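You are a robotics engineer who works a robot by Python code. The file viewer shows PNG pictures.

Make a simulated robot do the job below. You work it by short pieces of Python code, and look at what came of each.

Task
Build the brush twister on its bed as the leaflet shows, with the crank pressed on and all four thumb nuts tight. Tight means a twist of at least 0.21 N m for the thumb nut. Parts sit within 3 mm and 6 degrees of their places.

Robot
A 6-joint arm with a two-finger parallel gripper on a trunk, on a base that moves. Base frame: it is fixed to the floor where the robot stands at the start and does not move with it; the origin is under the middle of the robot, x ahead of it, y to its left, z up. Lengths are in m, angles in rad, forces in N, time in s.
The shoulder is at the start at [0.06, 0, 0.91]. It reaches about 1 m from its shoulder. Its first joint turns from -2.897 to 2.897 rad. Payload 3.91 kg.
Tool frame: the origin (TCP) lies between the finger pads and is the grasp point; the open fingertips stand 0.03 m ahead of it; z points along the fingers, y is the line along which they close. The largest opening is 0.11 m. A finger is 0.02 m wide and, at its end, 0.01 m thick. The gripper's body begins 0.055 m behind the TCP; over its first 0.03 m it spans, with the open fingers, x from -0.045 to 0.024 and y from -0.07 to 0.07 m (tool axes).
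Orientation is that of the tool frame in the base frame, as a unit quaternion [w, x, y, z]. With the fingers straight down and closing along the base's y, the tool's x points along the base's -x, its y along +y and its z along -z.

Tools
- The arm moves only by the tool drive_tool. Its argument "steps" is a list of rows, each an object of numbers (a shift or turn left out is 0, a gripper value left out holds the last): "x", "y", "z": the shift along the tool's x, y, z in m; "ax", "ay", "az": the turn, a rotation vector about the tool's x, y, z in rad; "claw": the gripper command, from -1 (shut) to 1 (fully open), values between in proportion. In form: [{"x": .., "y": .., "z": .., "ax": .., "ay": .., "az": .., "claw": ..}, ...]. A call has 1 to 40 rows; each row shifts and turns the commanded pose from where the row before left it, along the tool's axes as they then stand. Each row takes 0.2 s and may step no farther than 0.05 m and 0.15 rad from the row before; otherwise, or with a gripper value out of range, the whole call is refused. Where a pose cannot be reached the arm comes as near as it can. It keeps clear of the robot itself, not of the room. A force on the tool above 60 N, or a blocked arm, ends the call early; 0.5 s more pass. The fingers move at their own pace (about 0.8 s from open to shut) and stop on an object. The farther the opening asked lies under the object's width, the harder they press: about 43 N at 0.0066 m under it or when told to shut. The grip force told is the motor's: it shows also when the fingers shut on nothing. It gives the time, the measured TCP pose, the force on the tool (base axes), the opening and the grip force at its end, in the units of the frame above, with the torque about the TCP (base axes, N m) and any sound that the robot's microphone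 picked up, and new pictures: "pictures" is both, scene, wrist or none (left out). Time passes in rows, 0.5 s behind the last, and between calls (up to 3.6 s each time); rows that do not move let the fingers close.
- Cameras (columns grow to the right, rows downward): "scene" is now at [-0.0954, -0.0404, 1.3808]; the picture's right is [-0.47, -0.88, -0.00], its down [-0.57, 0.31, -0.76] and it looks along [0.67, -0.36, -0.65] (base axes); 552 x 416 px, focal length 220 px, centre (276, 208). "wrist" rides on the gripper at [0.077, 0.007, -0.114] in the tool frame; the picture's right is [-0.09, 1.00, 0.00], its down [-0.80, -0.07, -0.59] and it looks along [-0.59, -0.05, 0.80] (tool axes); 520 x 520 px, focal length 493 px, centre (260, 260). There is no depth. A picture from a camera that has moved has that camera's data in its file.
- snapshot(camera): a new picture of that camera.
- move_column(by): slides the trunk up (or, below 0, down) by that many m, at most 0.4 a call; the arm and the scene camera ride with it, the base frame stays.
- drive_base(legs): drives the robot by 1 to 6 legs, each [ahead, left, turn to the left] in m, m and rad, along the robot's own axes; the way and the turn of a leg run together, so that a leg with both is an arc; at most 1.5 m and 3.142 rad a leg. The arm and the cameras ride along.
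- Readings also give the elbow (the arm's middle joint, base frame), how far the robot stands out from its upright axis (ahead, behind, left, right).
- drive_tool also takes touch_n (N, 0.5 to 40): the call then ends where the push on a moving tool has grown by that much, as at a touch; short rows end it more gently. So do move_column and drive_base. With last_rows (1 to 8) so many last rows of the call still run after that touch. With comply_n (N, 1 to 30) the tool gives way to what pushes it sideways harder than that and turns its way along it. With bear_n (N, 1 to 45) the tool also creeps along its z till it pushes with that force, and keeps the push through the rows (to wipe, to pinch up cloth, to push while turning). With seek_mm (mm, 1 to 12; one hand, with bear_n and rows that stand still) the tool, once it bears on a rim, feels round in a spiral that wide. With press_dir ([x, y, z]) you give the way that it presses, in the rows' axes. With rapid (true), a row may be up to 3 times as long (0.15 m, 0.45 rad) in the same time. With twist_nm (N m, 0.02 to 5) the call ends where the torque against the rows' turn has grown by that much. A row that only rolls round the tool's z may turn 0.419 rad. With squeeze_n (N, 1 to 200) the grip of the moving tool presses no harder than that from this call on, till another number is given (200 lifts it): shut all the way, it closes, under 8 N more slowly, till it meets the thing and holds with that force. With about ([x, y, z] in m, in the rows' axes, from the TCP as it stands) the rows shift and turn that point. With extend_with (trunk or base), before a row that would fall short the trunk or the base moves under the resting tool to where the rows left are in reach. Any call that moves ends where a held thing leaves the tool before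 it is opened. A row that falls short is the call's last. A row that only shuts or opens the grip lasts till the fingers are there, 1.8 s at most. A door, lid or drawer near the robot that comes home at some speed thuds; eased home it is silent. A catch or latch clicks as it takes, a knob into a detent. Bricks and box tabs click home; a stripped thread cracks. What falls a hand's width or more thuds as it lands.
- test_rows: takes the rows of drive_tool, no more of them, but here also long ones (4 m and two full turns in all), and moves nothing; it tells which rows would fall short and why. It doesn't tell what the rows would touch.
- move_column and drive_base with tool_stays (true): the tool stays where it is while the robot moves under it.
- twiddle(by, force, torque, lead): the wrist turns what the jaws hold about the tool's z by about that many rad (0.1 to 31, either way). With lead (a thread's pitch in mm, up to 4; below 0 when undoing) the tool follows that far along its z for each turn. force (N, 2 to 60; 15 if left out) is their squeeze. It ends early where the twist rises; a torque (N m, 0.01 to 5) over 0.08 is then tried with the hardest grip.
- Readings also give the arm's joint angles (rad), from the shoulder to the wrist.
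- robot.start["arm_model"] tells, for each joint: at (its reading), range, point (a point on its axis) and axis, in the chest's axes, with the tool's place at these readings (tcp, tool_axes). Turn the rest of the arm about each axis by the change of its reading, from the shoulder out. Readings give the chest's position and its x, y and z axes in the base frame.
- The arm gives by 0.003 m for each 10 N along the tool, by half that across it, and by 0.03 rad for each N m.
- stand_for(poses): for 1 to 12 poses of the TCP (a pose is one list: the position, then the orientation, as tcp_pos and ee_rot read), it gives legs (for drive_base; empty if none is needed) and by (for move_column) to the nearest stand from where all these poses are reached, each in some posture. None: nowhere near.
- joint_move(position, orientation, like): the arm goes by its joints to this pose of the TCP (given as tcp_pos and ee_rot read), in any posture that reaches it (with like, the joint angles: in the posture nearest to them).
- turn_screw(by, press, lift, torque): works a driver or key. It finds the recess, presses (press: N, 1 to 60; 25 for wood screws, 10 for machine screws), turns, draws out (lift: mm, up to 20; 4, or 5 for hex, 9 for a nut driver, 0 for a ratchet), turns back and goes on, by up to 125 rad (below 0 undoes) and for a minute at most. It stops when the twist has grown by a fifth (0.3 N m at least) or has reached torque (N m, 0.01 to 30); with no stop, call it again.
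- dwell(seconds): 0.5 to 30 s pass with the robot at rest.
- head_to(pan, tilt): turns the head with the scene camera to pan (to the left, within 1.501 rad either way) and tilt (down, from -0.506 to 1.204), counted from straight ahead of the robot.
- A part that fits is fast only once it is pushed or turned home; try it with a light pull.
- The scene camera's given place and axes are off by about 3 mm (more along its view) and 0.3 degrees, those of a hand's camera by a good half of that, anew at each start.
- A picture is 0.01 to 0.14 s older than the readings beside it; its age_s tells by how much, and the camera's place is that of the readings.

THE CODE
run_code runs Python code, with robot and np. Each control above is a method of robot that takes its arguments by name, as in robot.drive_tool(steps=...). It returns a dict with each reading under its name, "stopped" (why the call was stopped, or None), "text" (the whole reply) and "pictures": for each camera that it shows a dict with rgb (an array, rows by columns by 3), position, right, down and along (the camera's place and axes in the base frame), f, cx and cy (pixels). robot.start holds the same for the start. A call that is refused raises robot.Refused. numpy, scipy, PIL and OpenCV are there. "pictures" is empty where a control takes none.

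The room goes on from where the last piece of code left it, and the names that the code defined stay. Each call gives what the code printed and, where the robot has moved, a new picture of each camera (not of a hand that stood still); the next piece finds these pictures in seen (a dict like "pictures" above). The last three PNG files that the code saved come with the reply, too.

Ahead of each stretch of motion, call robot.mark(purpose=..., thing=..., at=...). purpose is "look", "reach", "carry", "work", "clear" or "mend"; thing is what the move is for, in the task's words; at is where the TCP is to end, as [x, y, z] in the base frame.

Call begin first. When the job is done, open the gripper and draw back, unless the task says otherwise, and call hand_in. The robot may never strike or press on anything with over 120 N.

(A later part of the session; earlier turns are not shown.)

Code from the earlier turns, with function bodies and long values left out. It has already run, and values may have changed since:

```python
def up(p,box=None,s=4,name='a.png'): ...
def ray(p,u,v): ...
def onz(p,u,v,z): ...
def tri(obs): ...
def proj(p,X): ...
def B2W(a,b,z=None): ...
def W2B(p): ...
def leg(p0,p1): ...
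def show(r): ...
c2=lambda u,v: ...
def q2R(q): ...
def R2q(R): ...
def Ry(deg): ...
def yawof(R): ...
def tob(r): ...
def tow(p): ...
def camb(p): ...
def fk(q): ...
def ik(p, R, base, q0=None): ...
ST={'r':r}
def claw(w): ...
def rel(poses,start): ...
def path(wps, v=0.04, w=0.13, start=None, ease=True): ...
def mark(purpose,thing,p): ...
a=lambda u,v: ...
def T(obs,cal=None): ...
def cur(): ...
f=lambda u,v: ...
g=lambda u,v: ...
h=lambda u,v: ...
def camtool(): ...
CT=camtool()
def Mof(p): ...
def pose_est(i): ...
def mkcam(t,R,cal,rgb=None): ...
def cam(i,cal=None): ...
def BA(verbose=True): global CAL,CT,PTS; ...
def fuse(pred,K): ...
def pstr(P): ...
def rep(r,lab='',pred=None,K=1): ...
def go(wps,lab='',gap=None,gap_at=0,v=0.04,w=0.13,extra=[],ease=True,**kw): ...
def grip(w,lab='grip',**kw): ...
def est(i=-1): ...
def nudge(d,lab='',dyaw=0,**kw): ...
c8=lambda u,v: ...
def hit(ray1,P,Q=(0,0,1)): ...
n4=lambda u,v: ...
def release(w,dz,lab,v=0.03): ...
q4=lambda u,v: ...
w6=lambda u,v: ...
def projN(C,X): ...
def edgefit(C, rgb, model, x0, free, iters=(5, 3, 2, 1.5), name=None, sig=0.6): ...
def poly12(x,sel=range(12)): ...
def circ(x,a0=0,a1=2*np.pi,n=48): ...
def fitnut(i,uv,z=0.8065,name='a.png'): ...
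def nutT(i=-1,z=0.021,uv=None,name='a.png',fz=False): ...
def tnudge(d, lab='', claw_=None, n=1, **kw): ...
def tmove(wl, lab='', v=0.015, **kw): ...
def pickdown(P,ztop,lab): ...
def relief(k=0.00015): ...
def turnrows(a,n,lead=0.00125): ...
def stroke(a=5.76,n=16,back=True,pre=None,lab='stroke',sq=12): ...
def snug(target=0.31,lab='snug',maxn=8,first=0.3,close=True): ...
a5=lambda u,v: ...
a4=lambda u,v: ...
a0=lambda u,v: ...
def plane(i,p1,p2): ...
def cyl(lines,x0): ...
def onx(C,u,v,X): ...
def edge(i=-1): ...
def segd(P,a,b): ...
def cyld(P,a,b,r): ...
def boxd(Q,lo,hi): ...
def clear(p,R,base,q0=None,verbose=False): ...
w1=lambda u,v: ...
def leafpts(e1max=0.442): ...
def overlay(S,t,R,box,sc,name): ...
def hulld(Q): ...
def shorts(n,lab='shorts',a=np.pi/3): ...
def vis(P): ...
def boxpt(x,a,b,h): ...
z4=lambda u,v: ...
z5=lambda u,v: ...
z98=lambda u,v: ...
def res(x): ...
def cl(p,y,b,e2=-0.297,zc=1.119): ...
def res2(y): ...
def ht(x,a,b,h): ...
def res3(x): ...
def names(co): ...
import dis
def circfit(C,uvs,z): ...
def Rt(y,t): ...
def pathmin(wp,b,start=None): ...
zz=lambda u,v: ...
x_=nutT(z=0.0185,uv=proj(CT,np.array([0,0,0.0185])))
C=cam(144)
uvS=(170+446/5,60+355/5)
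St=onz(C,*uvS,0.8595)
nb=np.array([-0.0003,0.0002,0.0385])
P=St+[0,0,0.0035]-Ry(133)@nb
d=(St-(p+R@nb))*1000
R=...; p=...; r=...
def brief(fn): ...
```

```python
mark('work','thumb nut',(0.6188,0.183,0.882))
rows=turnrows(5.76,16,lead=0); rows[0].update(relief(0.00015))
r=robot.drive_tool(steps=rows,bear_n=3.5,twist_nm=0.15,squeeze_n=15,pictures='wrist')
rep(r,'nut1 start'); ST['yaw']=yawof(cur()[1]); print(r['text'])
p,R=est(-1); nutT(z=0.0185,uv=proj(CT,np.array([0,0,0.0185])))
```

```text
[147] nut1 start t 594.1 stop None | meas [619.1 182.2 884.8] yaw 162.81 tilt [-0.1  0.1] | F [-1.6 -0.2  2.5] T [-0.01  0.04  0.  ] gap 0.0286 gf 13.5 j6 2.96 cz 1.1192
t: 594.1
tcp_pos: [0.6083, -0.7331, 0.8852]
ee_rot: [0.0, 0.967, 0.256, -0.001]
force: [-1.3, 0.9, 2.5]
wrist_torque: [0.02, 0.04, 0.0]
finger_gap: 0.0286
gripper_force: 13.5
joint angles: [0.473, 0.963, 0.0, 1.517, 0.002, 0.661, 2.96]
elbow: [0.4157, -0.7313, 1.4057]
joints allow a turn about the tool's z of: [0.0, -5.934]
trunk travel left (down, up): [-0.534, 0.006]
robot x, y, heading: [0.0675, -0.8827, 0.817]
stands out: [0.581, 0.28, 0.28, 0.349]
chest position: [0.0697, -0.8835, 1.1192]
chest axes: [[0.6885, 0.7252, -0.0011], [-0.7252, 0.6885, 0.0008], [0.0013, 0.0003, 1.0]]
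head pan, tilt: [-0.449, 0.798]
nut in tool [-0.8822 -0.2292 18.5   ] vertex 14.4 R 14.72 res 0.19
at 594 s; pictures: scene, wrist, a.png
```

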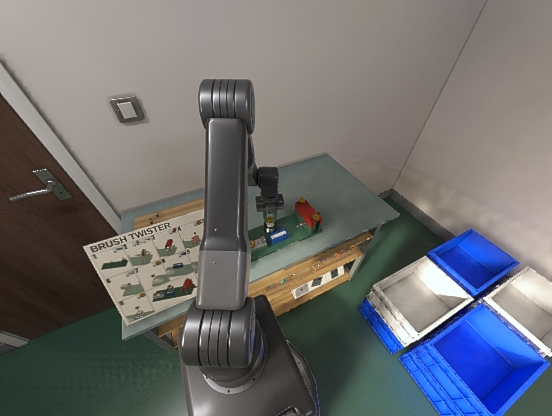

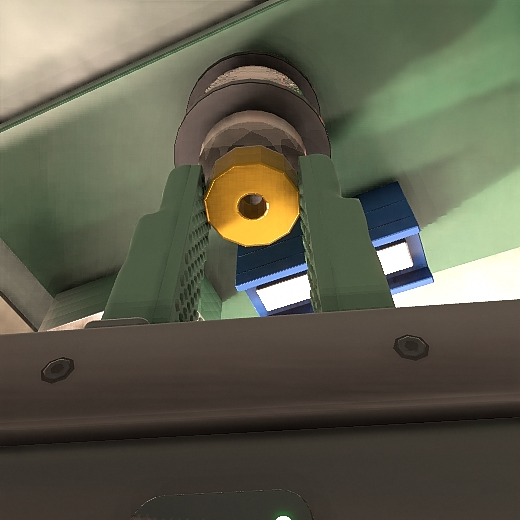

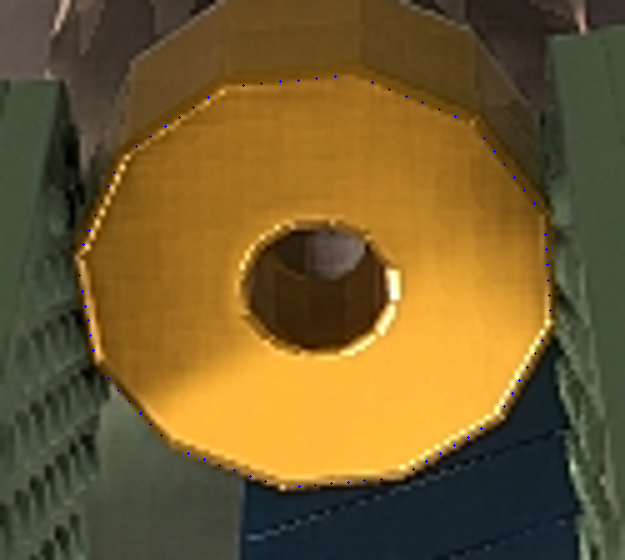

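```python
rl=relief(0.0001)
rows=[{'claw':claw(0.038)}]+[dict(t_,**(rl if k==0 else {})) for k,t_ in enumerate(turnrows(-5.76,16,0))]
r=robot.drive_tool(steps=rows,pictures='wrist'); rep(r,'nut1 back'); ST['yaw']=yawof(cur()[1])
x_=nutT(z=0.0185,uv=proj(CT,np.array([0,0,0.0185])))
if r['stopped'] is None and np.hypot(x_[0],x_[1])<0.002:
    done=stroke(pre=dict(x=float(x_[0])*0.7,y=float(x_[1])*0.7))
    print(done)
    x_=nutT(z=0.0185,uv=proj(CT,np.array([0,0,0.0185])))
```

```text
[148] nut1 back t 598.5 stop None | meas [620.2 183.  883.4] yaw 133.40 tilt [-0.23  0.04] | F [ 0.6 -0.3 -0.3] T [-0.02  0.01  0.02] gap 0.0379 gf 0.0 j6 -2.805 cz 1.1192
nut in tool [-2.4083 -0.5299 18.5   ] vertex 15.2 R 14.59 res 0.19
at 598 s; pictures: scene, wrist, a.png
```

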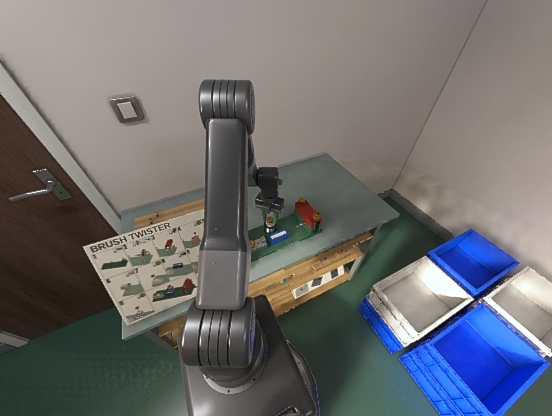

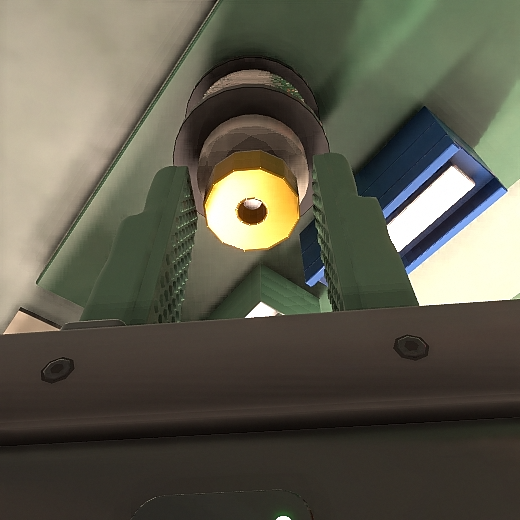

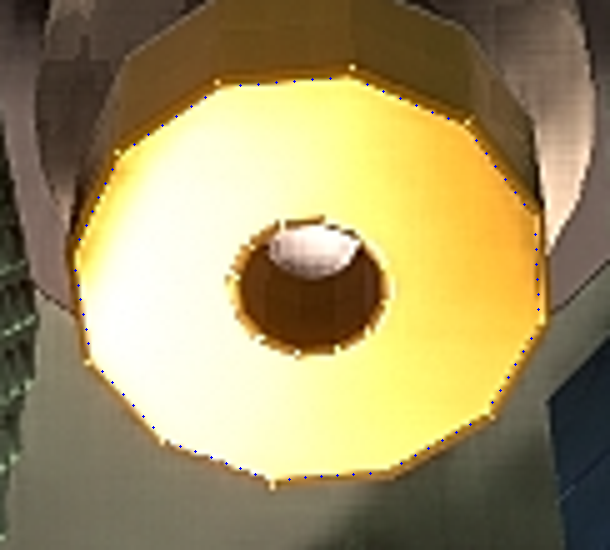

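```python
pre=dict(x=-0.0013,y=-0.0006,z=-0.0006)
tot=5.76
for k in range(4):
    done=stroke(pre=pre)
    p,R=est(-1); print('k',k,done,np.round(p,4))
    if done: break
    tot+=5.76
    dd=(np.array([0.6186,0.1826,p[2]])-p)@R
    print('recentre',np.round(dd*1000,1))
    pre=dict(x=float(dd[0]*0.7),y=float(dd[1]*0.7)) if np.hypot(dd[0],dd[1])>0.0009 else None
print(ST['r']['text'])
```

```text
[149] stroke t 603.4 stop None | meas [619.  184.2 883.8] yaw 162.81 tilt [-0.19 -0.06] | F [ 0.8 -2.4  2.4] T [-0.01 -0.06  0.02] gap 0.0289 gf 11.4 j6 2.969 cz 1.1192
[150] stroke back t 607.6 stop None | meas [617.8 183.7 883.2] yaw 133.06 tilt [-0.16  0.02] | F [-0.1  0.2 -0.5] T [ 0.03  0.01 -0.01] gap 0.0376 gf 0.1 j6 -2.794 cz 1.1192
k 0 False [0.6178 0.1837 0.8832]
recentre [-0.2  1.3  0. ]
[151] stroke t 612.4 stop None | meas [619.  183.2 881.7] yaw 162.76 tilt [-0.29 -0.01] | F [-0.4  2.3  0.3] T [ 0.03 -0.05  0.02] gap 0.0288 gf 11.8 j6 2.965 cz 1.1192
[152] stroke back t 616.7 stop None | meas [619.7 183.1 880.7] yaw 133.25 tilt [-0.03  0.06] | F [-0.2  0.8 -0.5] T [-0.02  0.02  0.01] gap 0.0377 gf 0.1 j6 -2.806 cz 1.1191
k 1 False [0.6197 0.1831 0.8807]
recentre [-1.2 -0.4  0. ]
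[153] stroke t 621.5 stop None | meas [618.9 183.1 881.4] yaw 162.90 tilt [-0.03 -0.14] | F [2.6 0.9 2.3] T [ 0.01 -0.11  0.01] gap 0.0289 gf 12.5 j6 2.971 cz 1.1192
[154] stroke back t 625.9 stop None | meas [618.5 182.2 881.9] yaw 133.05 tilt [-0.09 -0.17] | F [ 0.6  0.1 -0.3] T [-0.   -0.01  0.01] gap 0.0376 gf 0.1 j6 -2.791 cz 1.1192
k 2 False [0.6185 0.1822 0.8819]
recentre [ 0.3 -0.2 -0. ]
[155] stroke t 628.7 stop stopped in row 7: the torque grew by the amount asked; the commanded pose is now the measured one | meas [617.6 183.3 880.5] yaw 31.86 tilt [0.35 0.06] | F [-2.1  1.1 -0.2] T [ 0.04  0.03 -0.09] gap 0.0289 gf 12.1 j6 -1.04 cz 1.1191
   > stopped in row 7: the torque grew by the amount asked; the commanded pose is now the measured one
k 3 True [0.6176 0.1833 0.8805]
t: 628.7
tcp_pos: [0.6084, -0.7311, 0.8801]
ee_rot: [0.002, -0.634, 0.773, 0.001]
force: [-0.8, 2.2, -0.2]
wrist_torque: [0.05, -0.01, -0.09]
finger_gap: 0.0289
gripper_force: 12.1
joint angles: [0.471, 0.969, 0.0, 1.522, 0.005, 0.644, -1.04]
elbow: [0.4161, -0.7319, 1.4043]
joints allow a turn about the tool's z of: [4.014, -1.92]
trunk travel left (down, up): [-0.534, 0.006]
robot x, y, heading: [0.0675, -0.8827, 0.817]
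stands out: [0.57, 0.28, 0.28, 0.348]
chest position: [0.0699, -0.8834, 1.1191]
chest axes: [[0.6887, 0.7251, -0.0014], [-0.7251, 0.6887, 0.0008], [0.0016, 0.0004, 1.0]]
head pan, tilt: [-0.449, 0.798]
stopped in row 7: the torque grew by the amount asked; the commanded pose is now the measured one
at 629 s; pictures: scene, wrist
```

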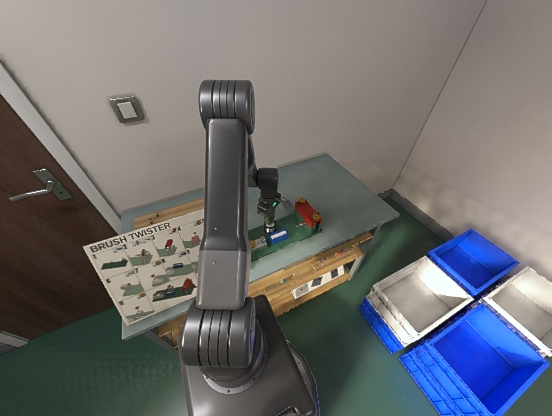

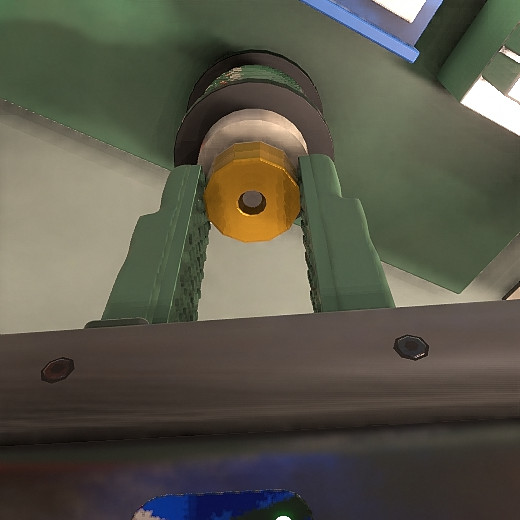

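```python
r=snug(target=0.31,lab='spool nut tight')
print(r['text'])
```

```text
turned 0.300 Tz 0.19 F [0.0, -3.5, 0.2] gap 0.0283 gf 41.0 j6 -0.75 None []
  turned 0.700 Tz 0.19 F [3.5, -2.3, 0.0] gap 0.0283 gf 40.8 j6 -0.353 None []
  turned 1.100 Tz 0.3 F [0.9, -1.0, -0.1] gap 0.0283 gf 40.3 j6 0.044 None []
  turned 1.180 Tz 0.31 F [0.2, -1.5, 0.3] gap 0.0283 gf 40.6 j6 0.124 None []
[156] spool nut tight t 633.8 stop None | meas [619.1 183.6 881. ] yaw -34.59 tilt [ 0.42 -0.08] | F [ 1.2 -1.   0.3] T [-0.11 -0.19  0.31] gap 0.0283 gf 40.6 j6 0.124 cz 1.1192
t: 633.8
tcp_pos: [0.6101, -0.7329, 0.8811]
ee_rot: [0.003, -0.107, 0.994, 0.001]
force: [0.2, -1.5, 0.3]
wrist_torque: [-0.21, -0.07, 0.31]
finger_gap: 0.0283
gripper_force: 40.6
joint angles: [0.471, 0.97, 0.0, 1.522, 0.002, 0.642, 0.124]
elbow: [0.4164, -0.7305, 1.4005]
joints allow a turn about the tool's z of: [2.793, -3.142]
trunk travel left (down, up): [-0.534, 0.006]
robot x, y, heading: [0.0675, -0.8827, 0.817]
stands out: [0.57, 0.28, 0.28, 0.348]
chest position: [0.07, -0.8838, 1.1192]
chest axes: [[0.6886, 0.7251, -0.0012], [-0.7251, 0.6886, 0.0012], [0.0017, 0.0, 1.0]]
head pan, tilt: [-0.449, 0.798]
at 634 s; pictures: scene, wrist
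```

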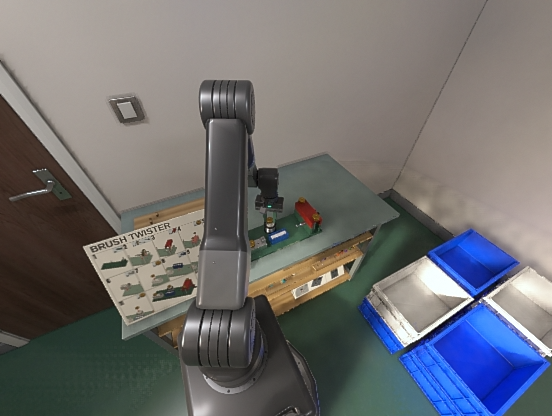

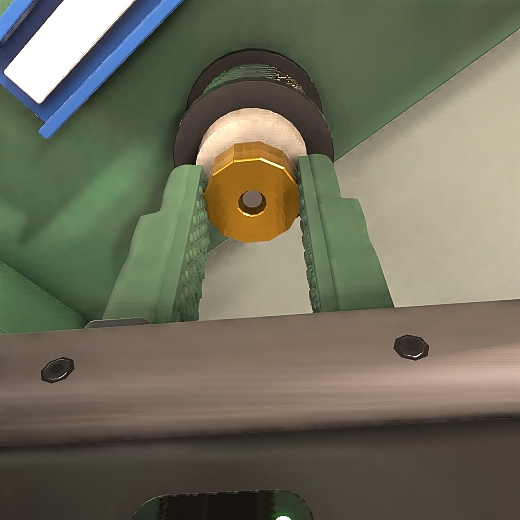

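```python
rs=robot.snapshot(camera='wrist'); print([k for k in rs.keys()])
if 'wrist_torque' in rs:
    print([robot.snapshot(camera='wrist')['wrist_torque'] for _ in range(6)])
else:
    r=robot.dwell(seconds=0.5); print(r['text']); ST['r']=r
nutT(z=0.0195,uv=proj(CT,np.array([0,0,0.0195])))
```

```text
['stopped', 'text', 'taken', 'pictures']
t: 634.3
tcp_pos: [0.6101, -0.7329, 0.8811]
ee_rot: [0.003, -0.103, 0.995, 0.001]
force: [0.6, -2.8, -0.5]
mean force: [-0.53, -2.62, 0.21]
wrist_torque: [-0.01, -0.05, 0.2]
finger_gap: 0.0283
gripper_force: 40.3
joint angles: [0.471, 0.97, 0.0, 1.522, 0.0, 0.642, 0.133]
elbow: [0.4164, -0.7305, 1.4005]
trunk travel left (down, up): [-0.534, 0.006]
robot x, y, heading: [0.0675, -0.8827, 0.817]
stands out: [0.57, 0.28, 0.28, 0.348]
chest position: [0.07, -0.8839, 1.1192]
chest axes: [[0.6886, 0.7251, -0.001], [-0.7251, 0.6886, 0.0012], [0.0016, -0.0001, 1.0]]
head pan, tilt: [-0.449, 0.798]
nut in tool [-0.1507 -0.1408 19.5   ] vertex 14.2 R 14.85 res 0.22
at 634 s; pictures: scene, wrist, a.png
```

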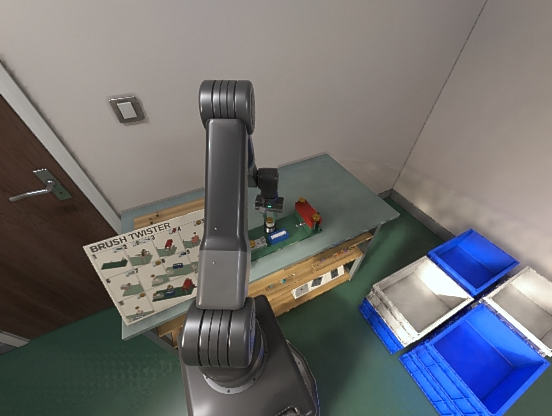

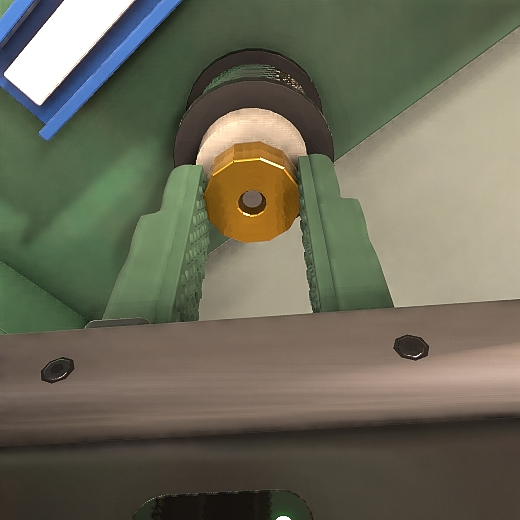

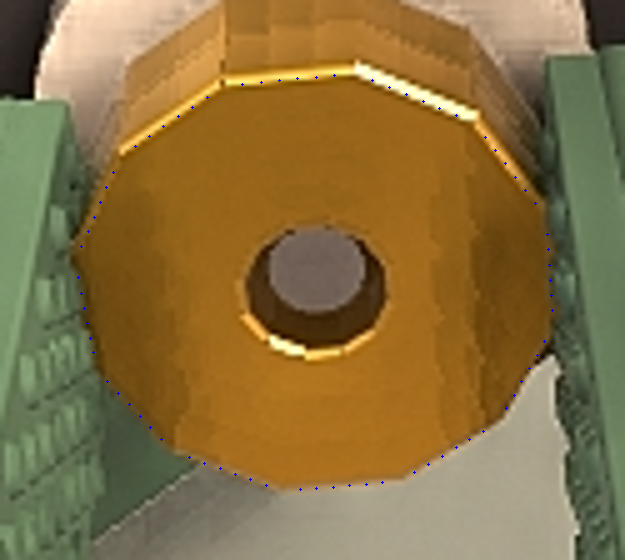

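```python
rows=turnrows(0.16,3); rows[0].update(relief(0.0001))
r=robot.drive_tool(steps=rows,twist_nm=0.25,pictures='wrist'); rep(r,'spool nut more'); ST['yaw']=yawof(cur()[1]); print(r['text'])
nutT(z=0.0195,uv=proj(CT,np.array([0,0,0.0195])))
```

```text
[157] spool nut more t 635.4 stop None | meas [619.  183.9 881.1] yaw -43.64 tilt [ 0.33 -0.03] | F [ 2.  -2.5  3.2] T [-0.13 -0.16  0.36] gap 0.0283 gf 41.0 j6 0.279 cz 1.1192
t: 635.4
tcp_pos: [0.6103, -0.7328, 0.8809]
ee_rot: [0.002, -0.028, 1.0, 0.002]
force: [-0.2, -3.2, 3.2]
wrist_torque: [-0.2, -0.03, 0.36]
finger_gap: 0.0283
gripper_force: 41.0
joint angles: [0.473, 0.97, 0.0, 1.518, 0.003, 0.646, 0.279]
elbow: [0.4164, -0.7294, 1.4039]
joints allow a turn about the tool's z of: [2.618, -3.316]
trunk travel left (down, up): [-0.534, 0.006]
robot x, y, heading: [0.0675, -0.8827, 0.817]
stands out: [0.57, 0.28, 0.28, 0.346]
chest position: [0.0698, -0.8838, 1.1192]
chest axes: [[0.6885, 0.7252, -0.0009], [-0.7252, 0.6885, 0.0011], [0.0014, 0.0, 1.0]]
head pan, tilt: [-0.449, 0.798]
nut in tool [-0.1644 -0.1371 19.5   ] vertex 13.7 R 14.89 res 0.20
at 635 s; pictures: scene, wrist, a.png
```

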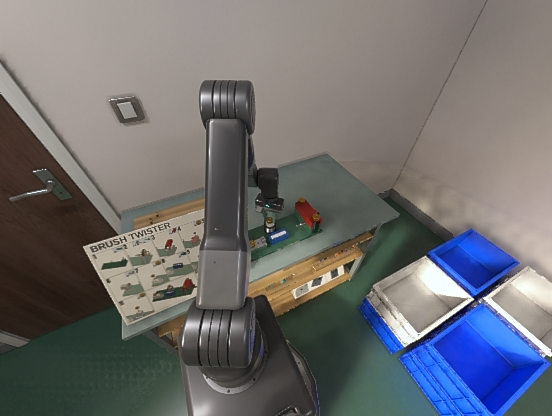

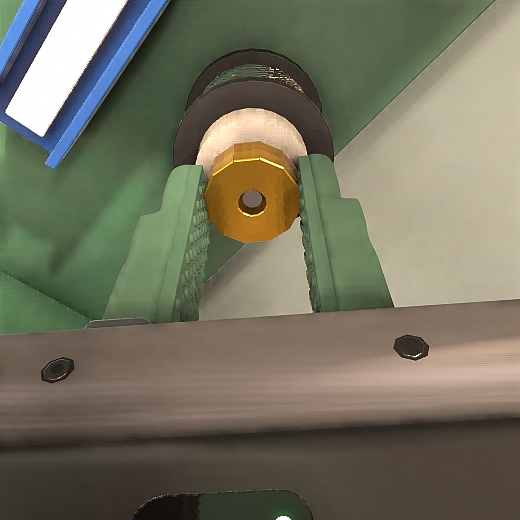

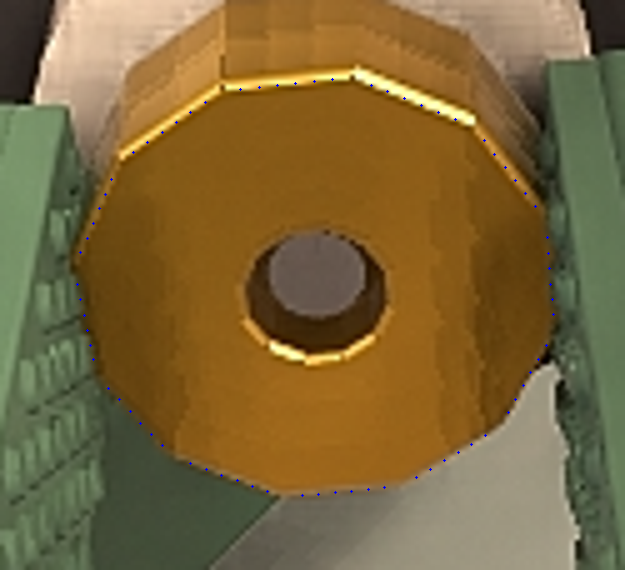

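```python
wp=[((0.619,0.183,0.925),-43),((0.645,0.14,1.0),-28),((0.68,0.055,1.08),0)]
m=pathmin(wp,0.326); print(m, cl(wp[-1][0],0,0.326))
if m[0]>30:
    mark('clear','thumb nut',wp[-1][0])
    r=grip(0.05,'nut open')
    r=go(wp,'drawn back',gap=0.11,gap_at=3,squeeze_n=200)
    up(cam(-1),(0,0,520,260),3,'a.png')
```

```text
(68, 'wrist', array([0.619, 0.184, 0.881]), -44) err0.000 wr255 fo276 el465 up334 tu273 bo214 bu205 ca293 q [ 0.74  0.53  0.    1.59  0.    1.02 -0.74]
[158] nut open t 636.4 stop None | meas [618.6 184.7 880.8] yaw -43.88 tilt [0.31 0.01] | F [-0.  -0.1  0.1] T [0.02 0.04 0.02] gap 0.0501 gf 0.1 j6 0.284 cz 1.1191
    aim [619.  183.9 881.1] yaw -43.64 tilt [ 0.33 -0.03]
   > mean force: [-1.05, 0.06, 0.05]
[159] drawn back t 639.2 stop None | meas [ 677.6   52.7 1080.3] yaw -0.46 tilt [ 0.01 -0.01] | F [-0.4 -0.1 -0.2] T [0.   0.03 0.04] gap 0.1095 gf 0.0 j6 -0.728 cz 1.1196
    aim [ 680.   55. 1080.] yaw 0.00 tilt [0. 0.]
at 639 s; pictures: scene, wrist, a.png
```

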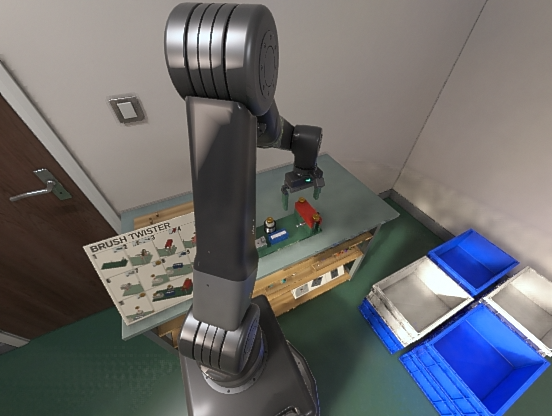

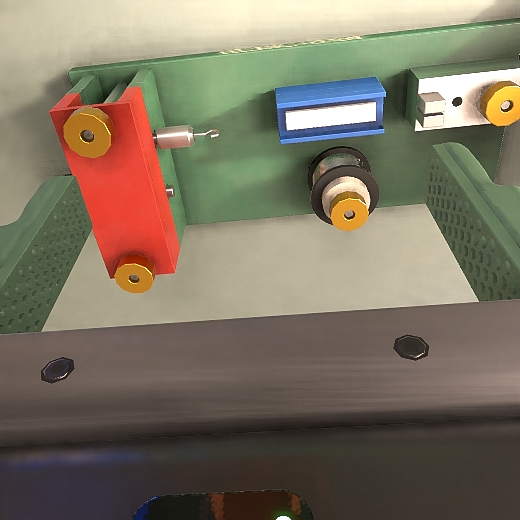

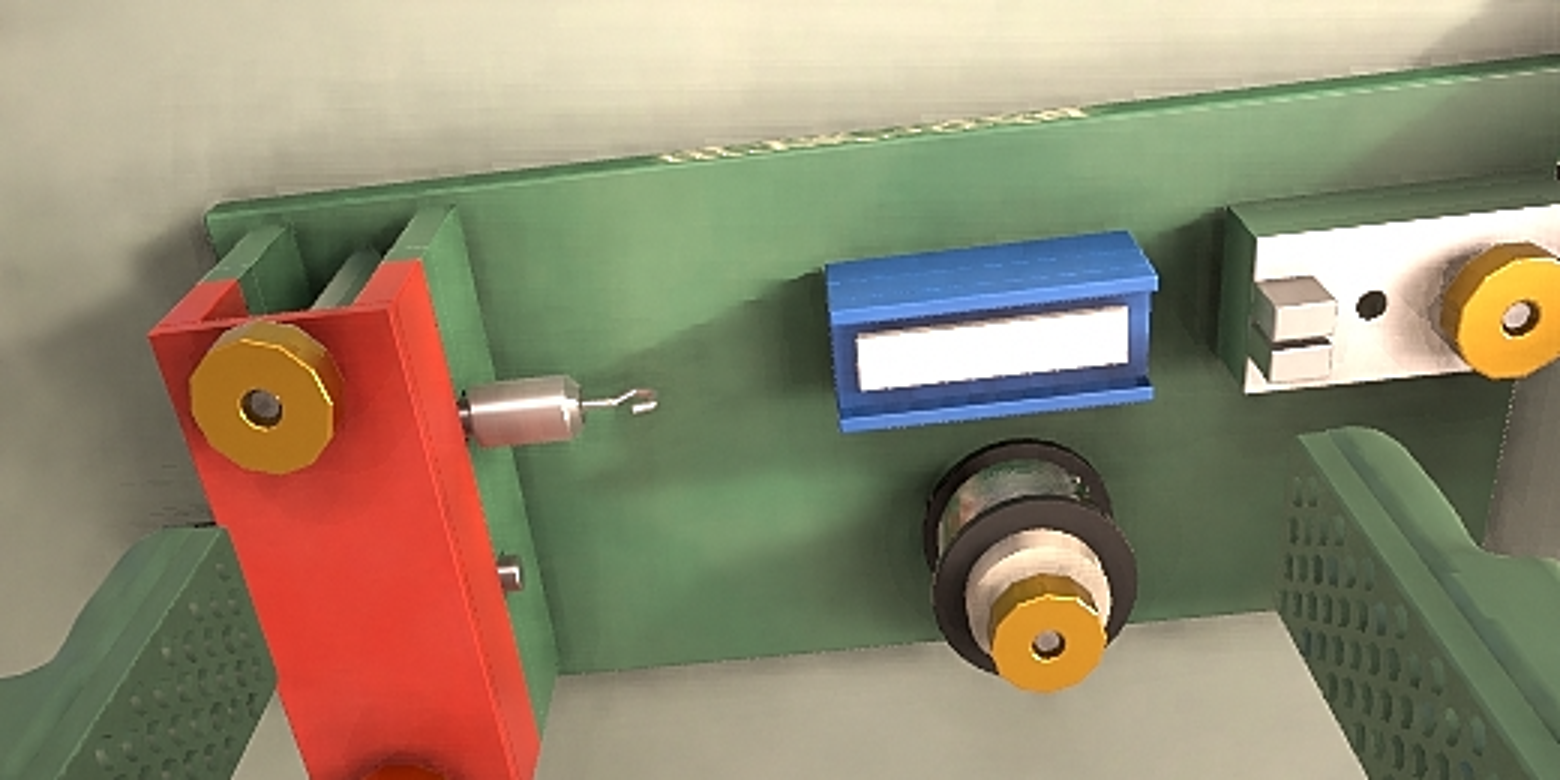

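```python
sc=robot.snapshot(camera='scene')['pictures']['scene']
up(sc,(235,180,345,270),9,'a.png')
C=cam(159)
cs=[onz(C,u/3,v/3,0.8325) for u,v in [(832,311),(1159,273),(842,433),(1153,399)]]
print(np.round(cs,4), np.round(np.mean(cs,0),4))
print('spool nut',np.round(onz(C,1048/3,643/3,0.862),4),'tail nut',np.round(onz(C,1519/3,317/3,0.841),4),'front nut',np.round(onz(C,261/3,405/3,0.895),4))
up(cam(88),None,2,'b.png'); up(cam(1),(85,50,430,135),4,'c.png')
```

```text
[[0.6665 0.1007 0.8325]
 [0.587  0.0993 0.8325]
 [0.6664 0.1326 0.8325]
 [0.5868 0.1313 0.8325]] [0.6267 0.116  0.8325]
spool nut [0.6174 0.183  0.862 ] tail nut [0.5021 0.1156 0.841 ] front nut [0.7881 0.0874 0.895 ]
at 639 s; pictures: a.png, b.png, c.png
```

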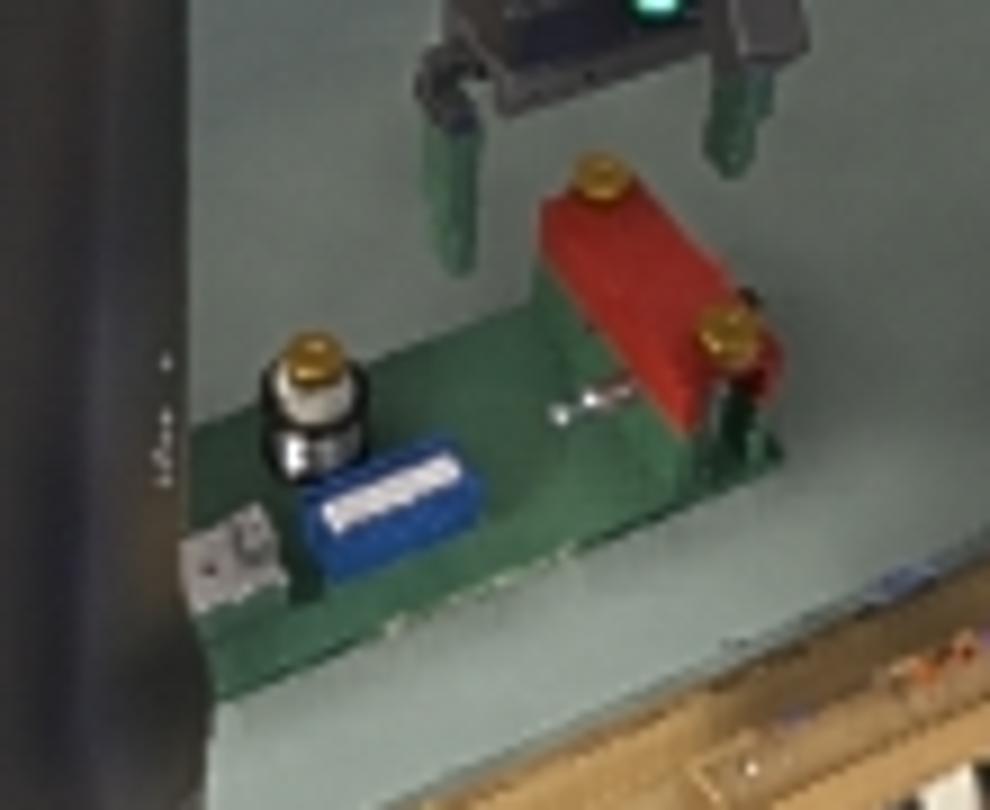

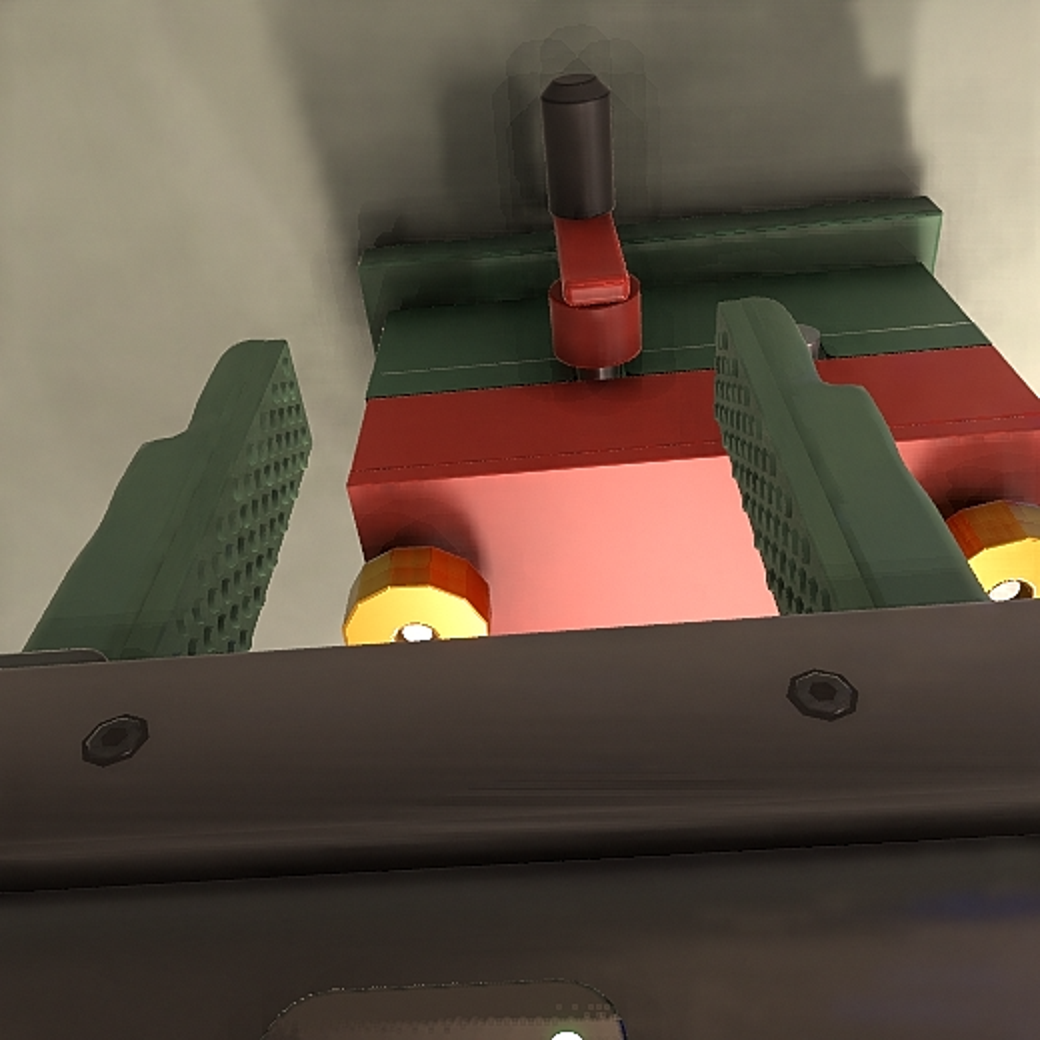

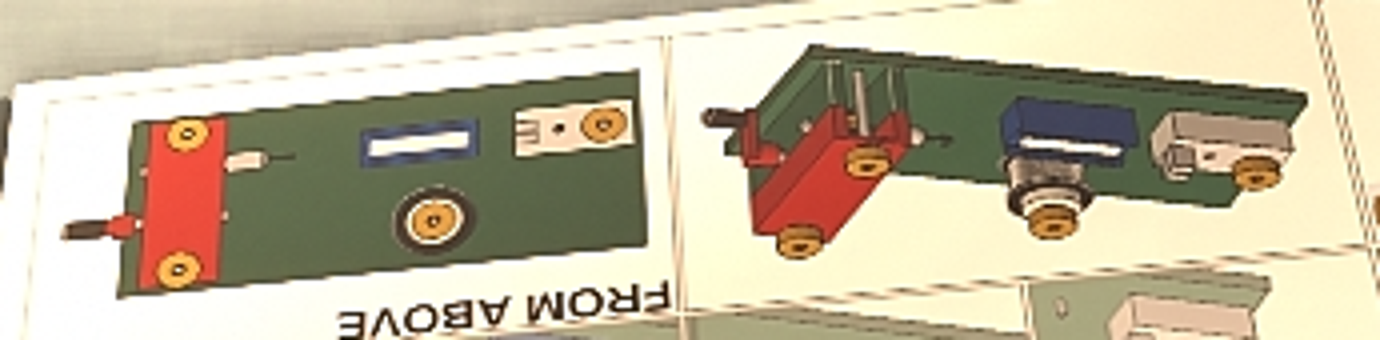

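```python
tip=onz(cam(88),576/2,88/2,0.80); print(tip)
SC=camb(sc); 
for z in (0.795,0.80,0.805):
    t_=onz(cam(88),576/2,88/2,z); u,v=proj(SC,t_); print(z,np.round(t_,3),'zoom px',round((u-235)*9),round((v-180)*9))
u,v=proj(SC,np.array([0.7889,0.0884,0.895])); print('front nut',round((u-235)*9),round((v-180)*9))
```

```text
[0.868 0.163 0.8  ]
0.795 [0.867 0.163 0.795] zoom px 756 312
0.8 [0.868 0.163 0.8  ] zoom px 759 305
0.805 [0.869 0.163 0.805] zoom px 762 298
front nut 735 327
at 639 s; pictures: none, as the robot has not moved
```

Request:
hand_in()

```text
Handed in.
```

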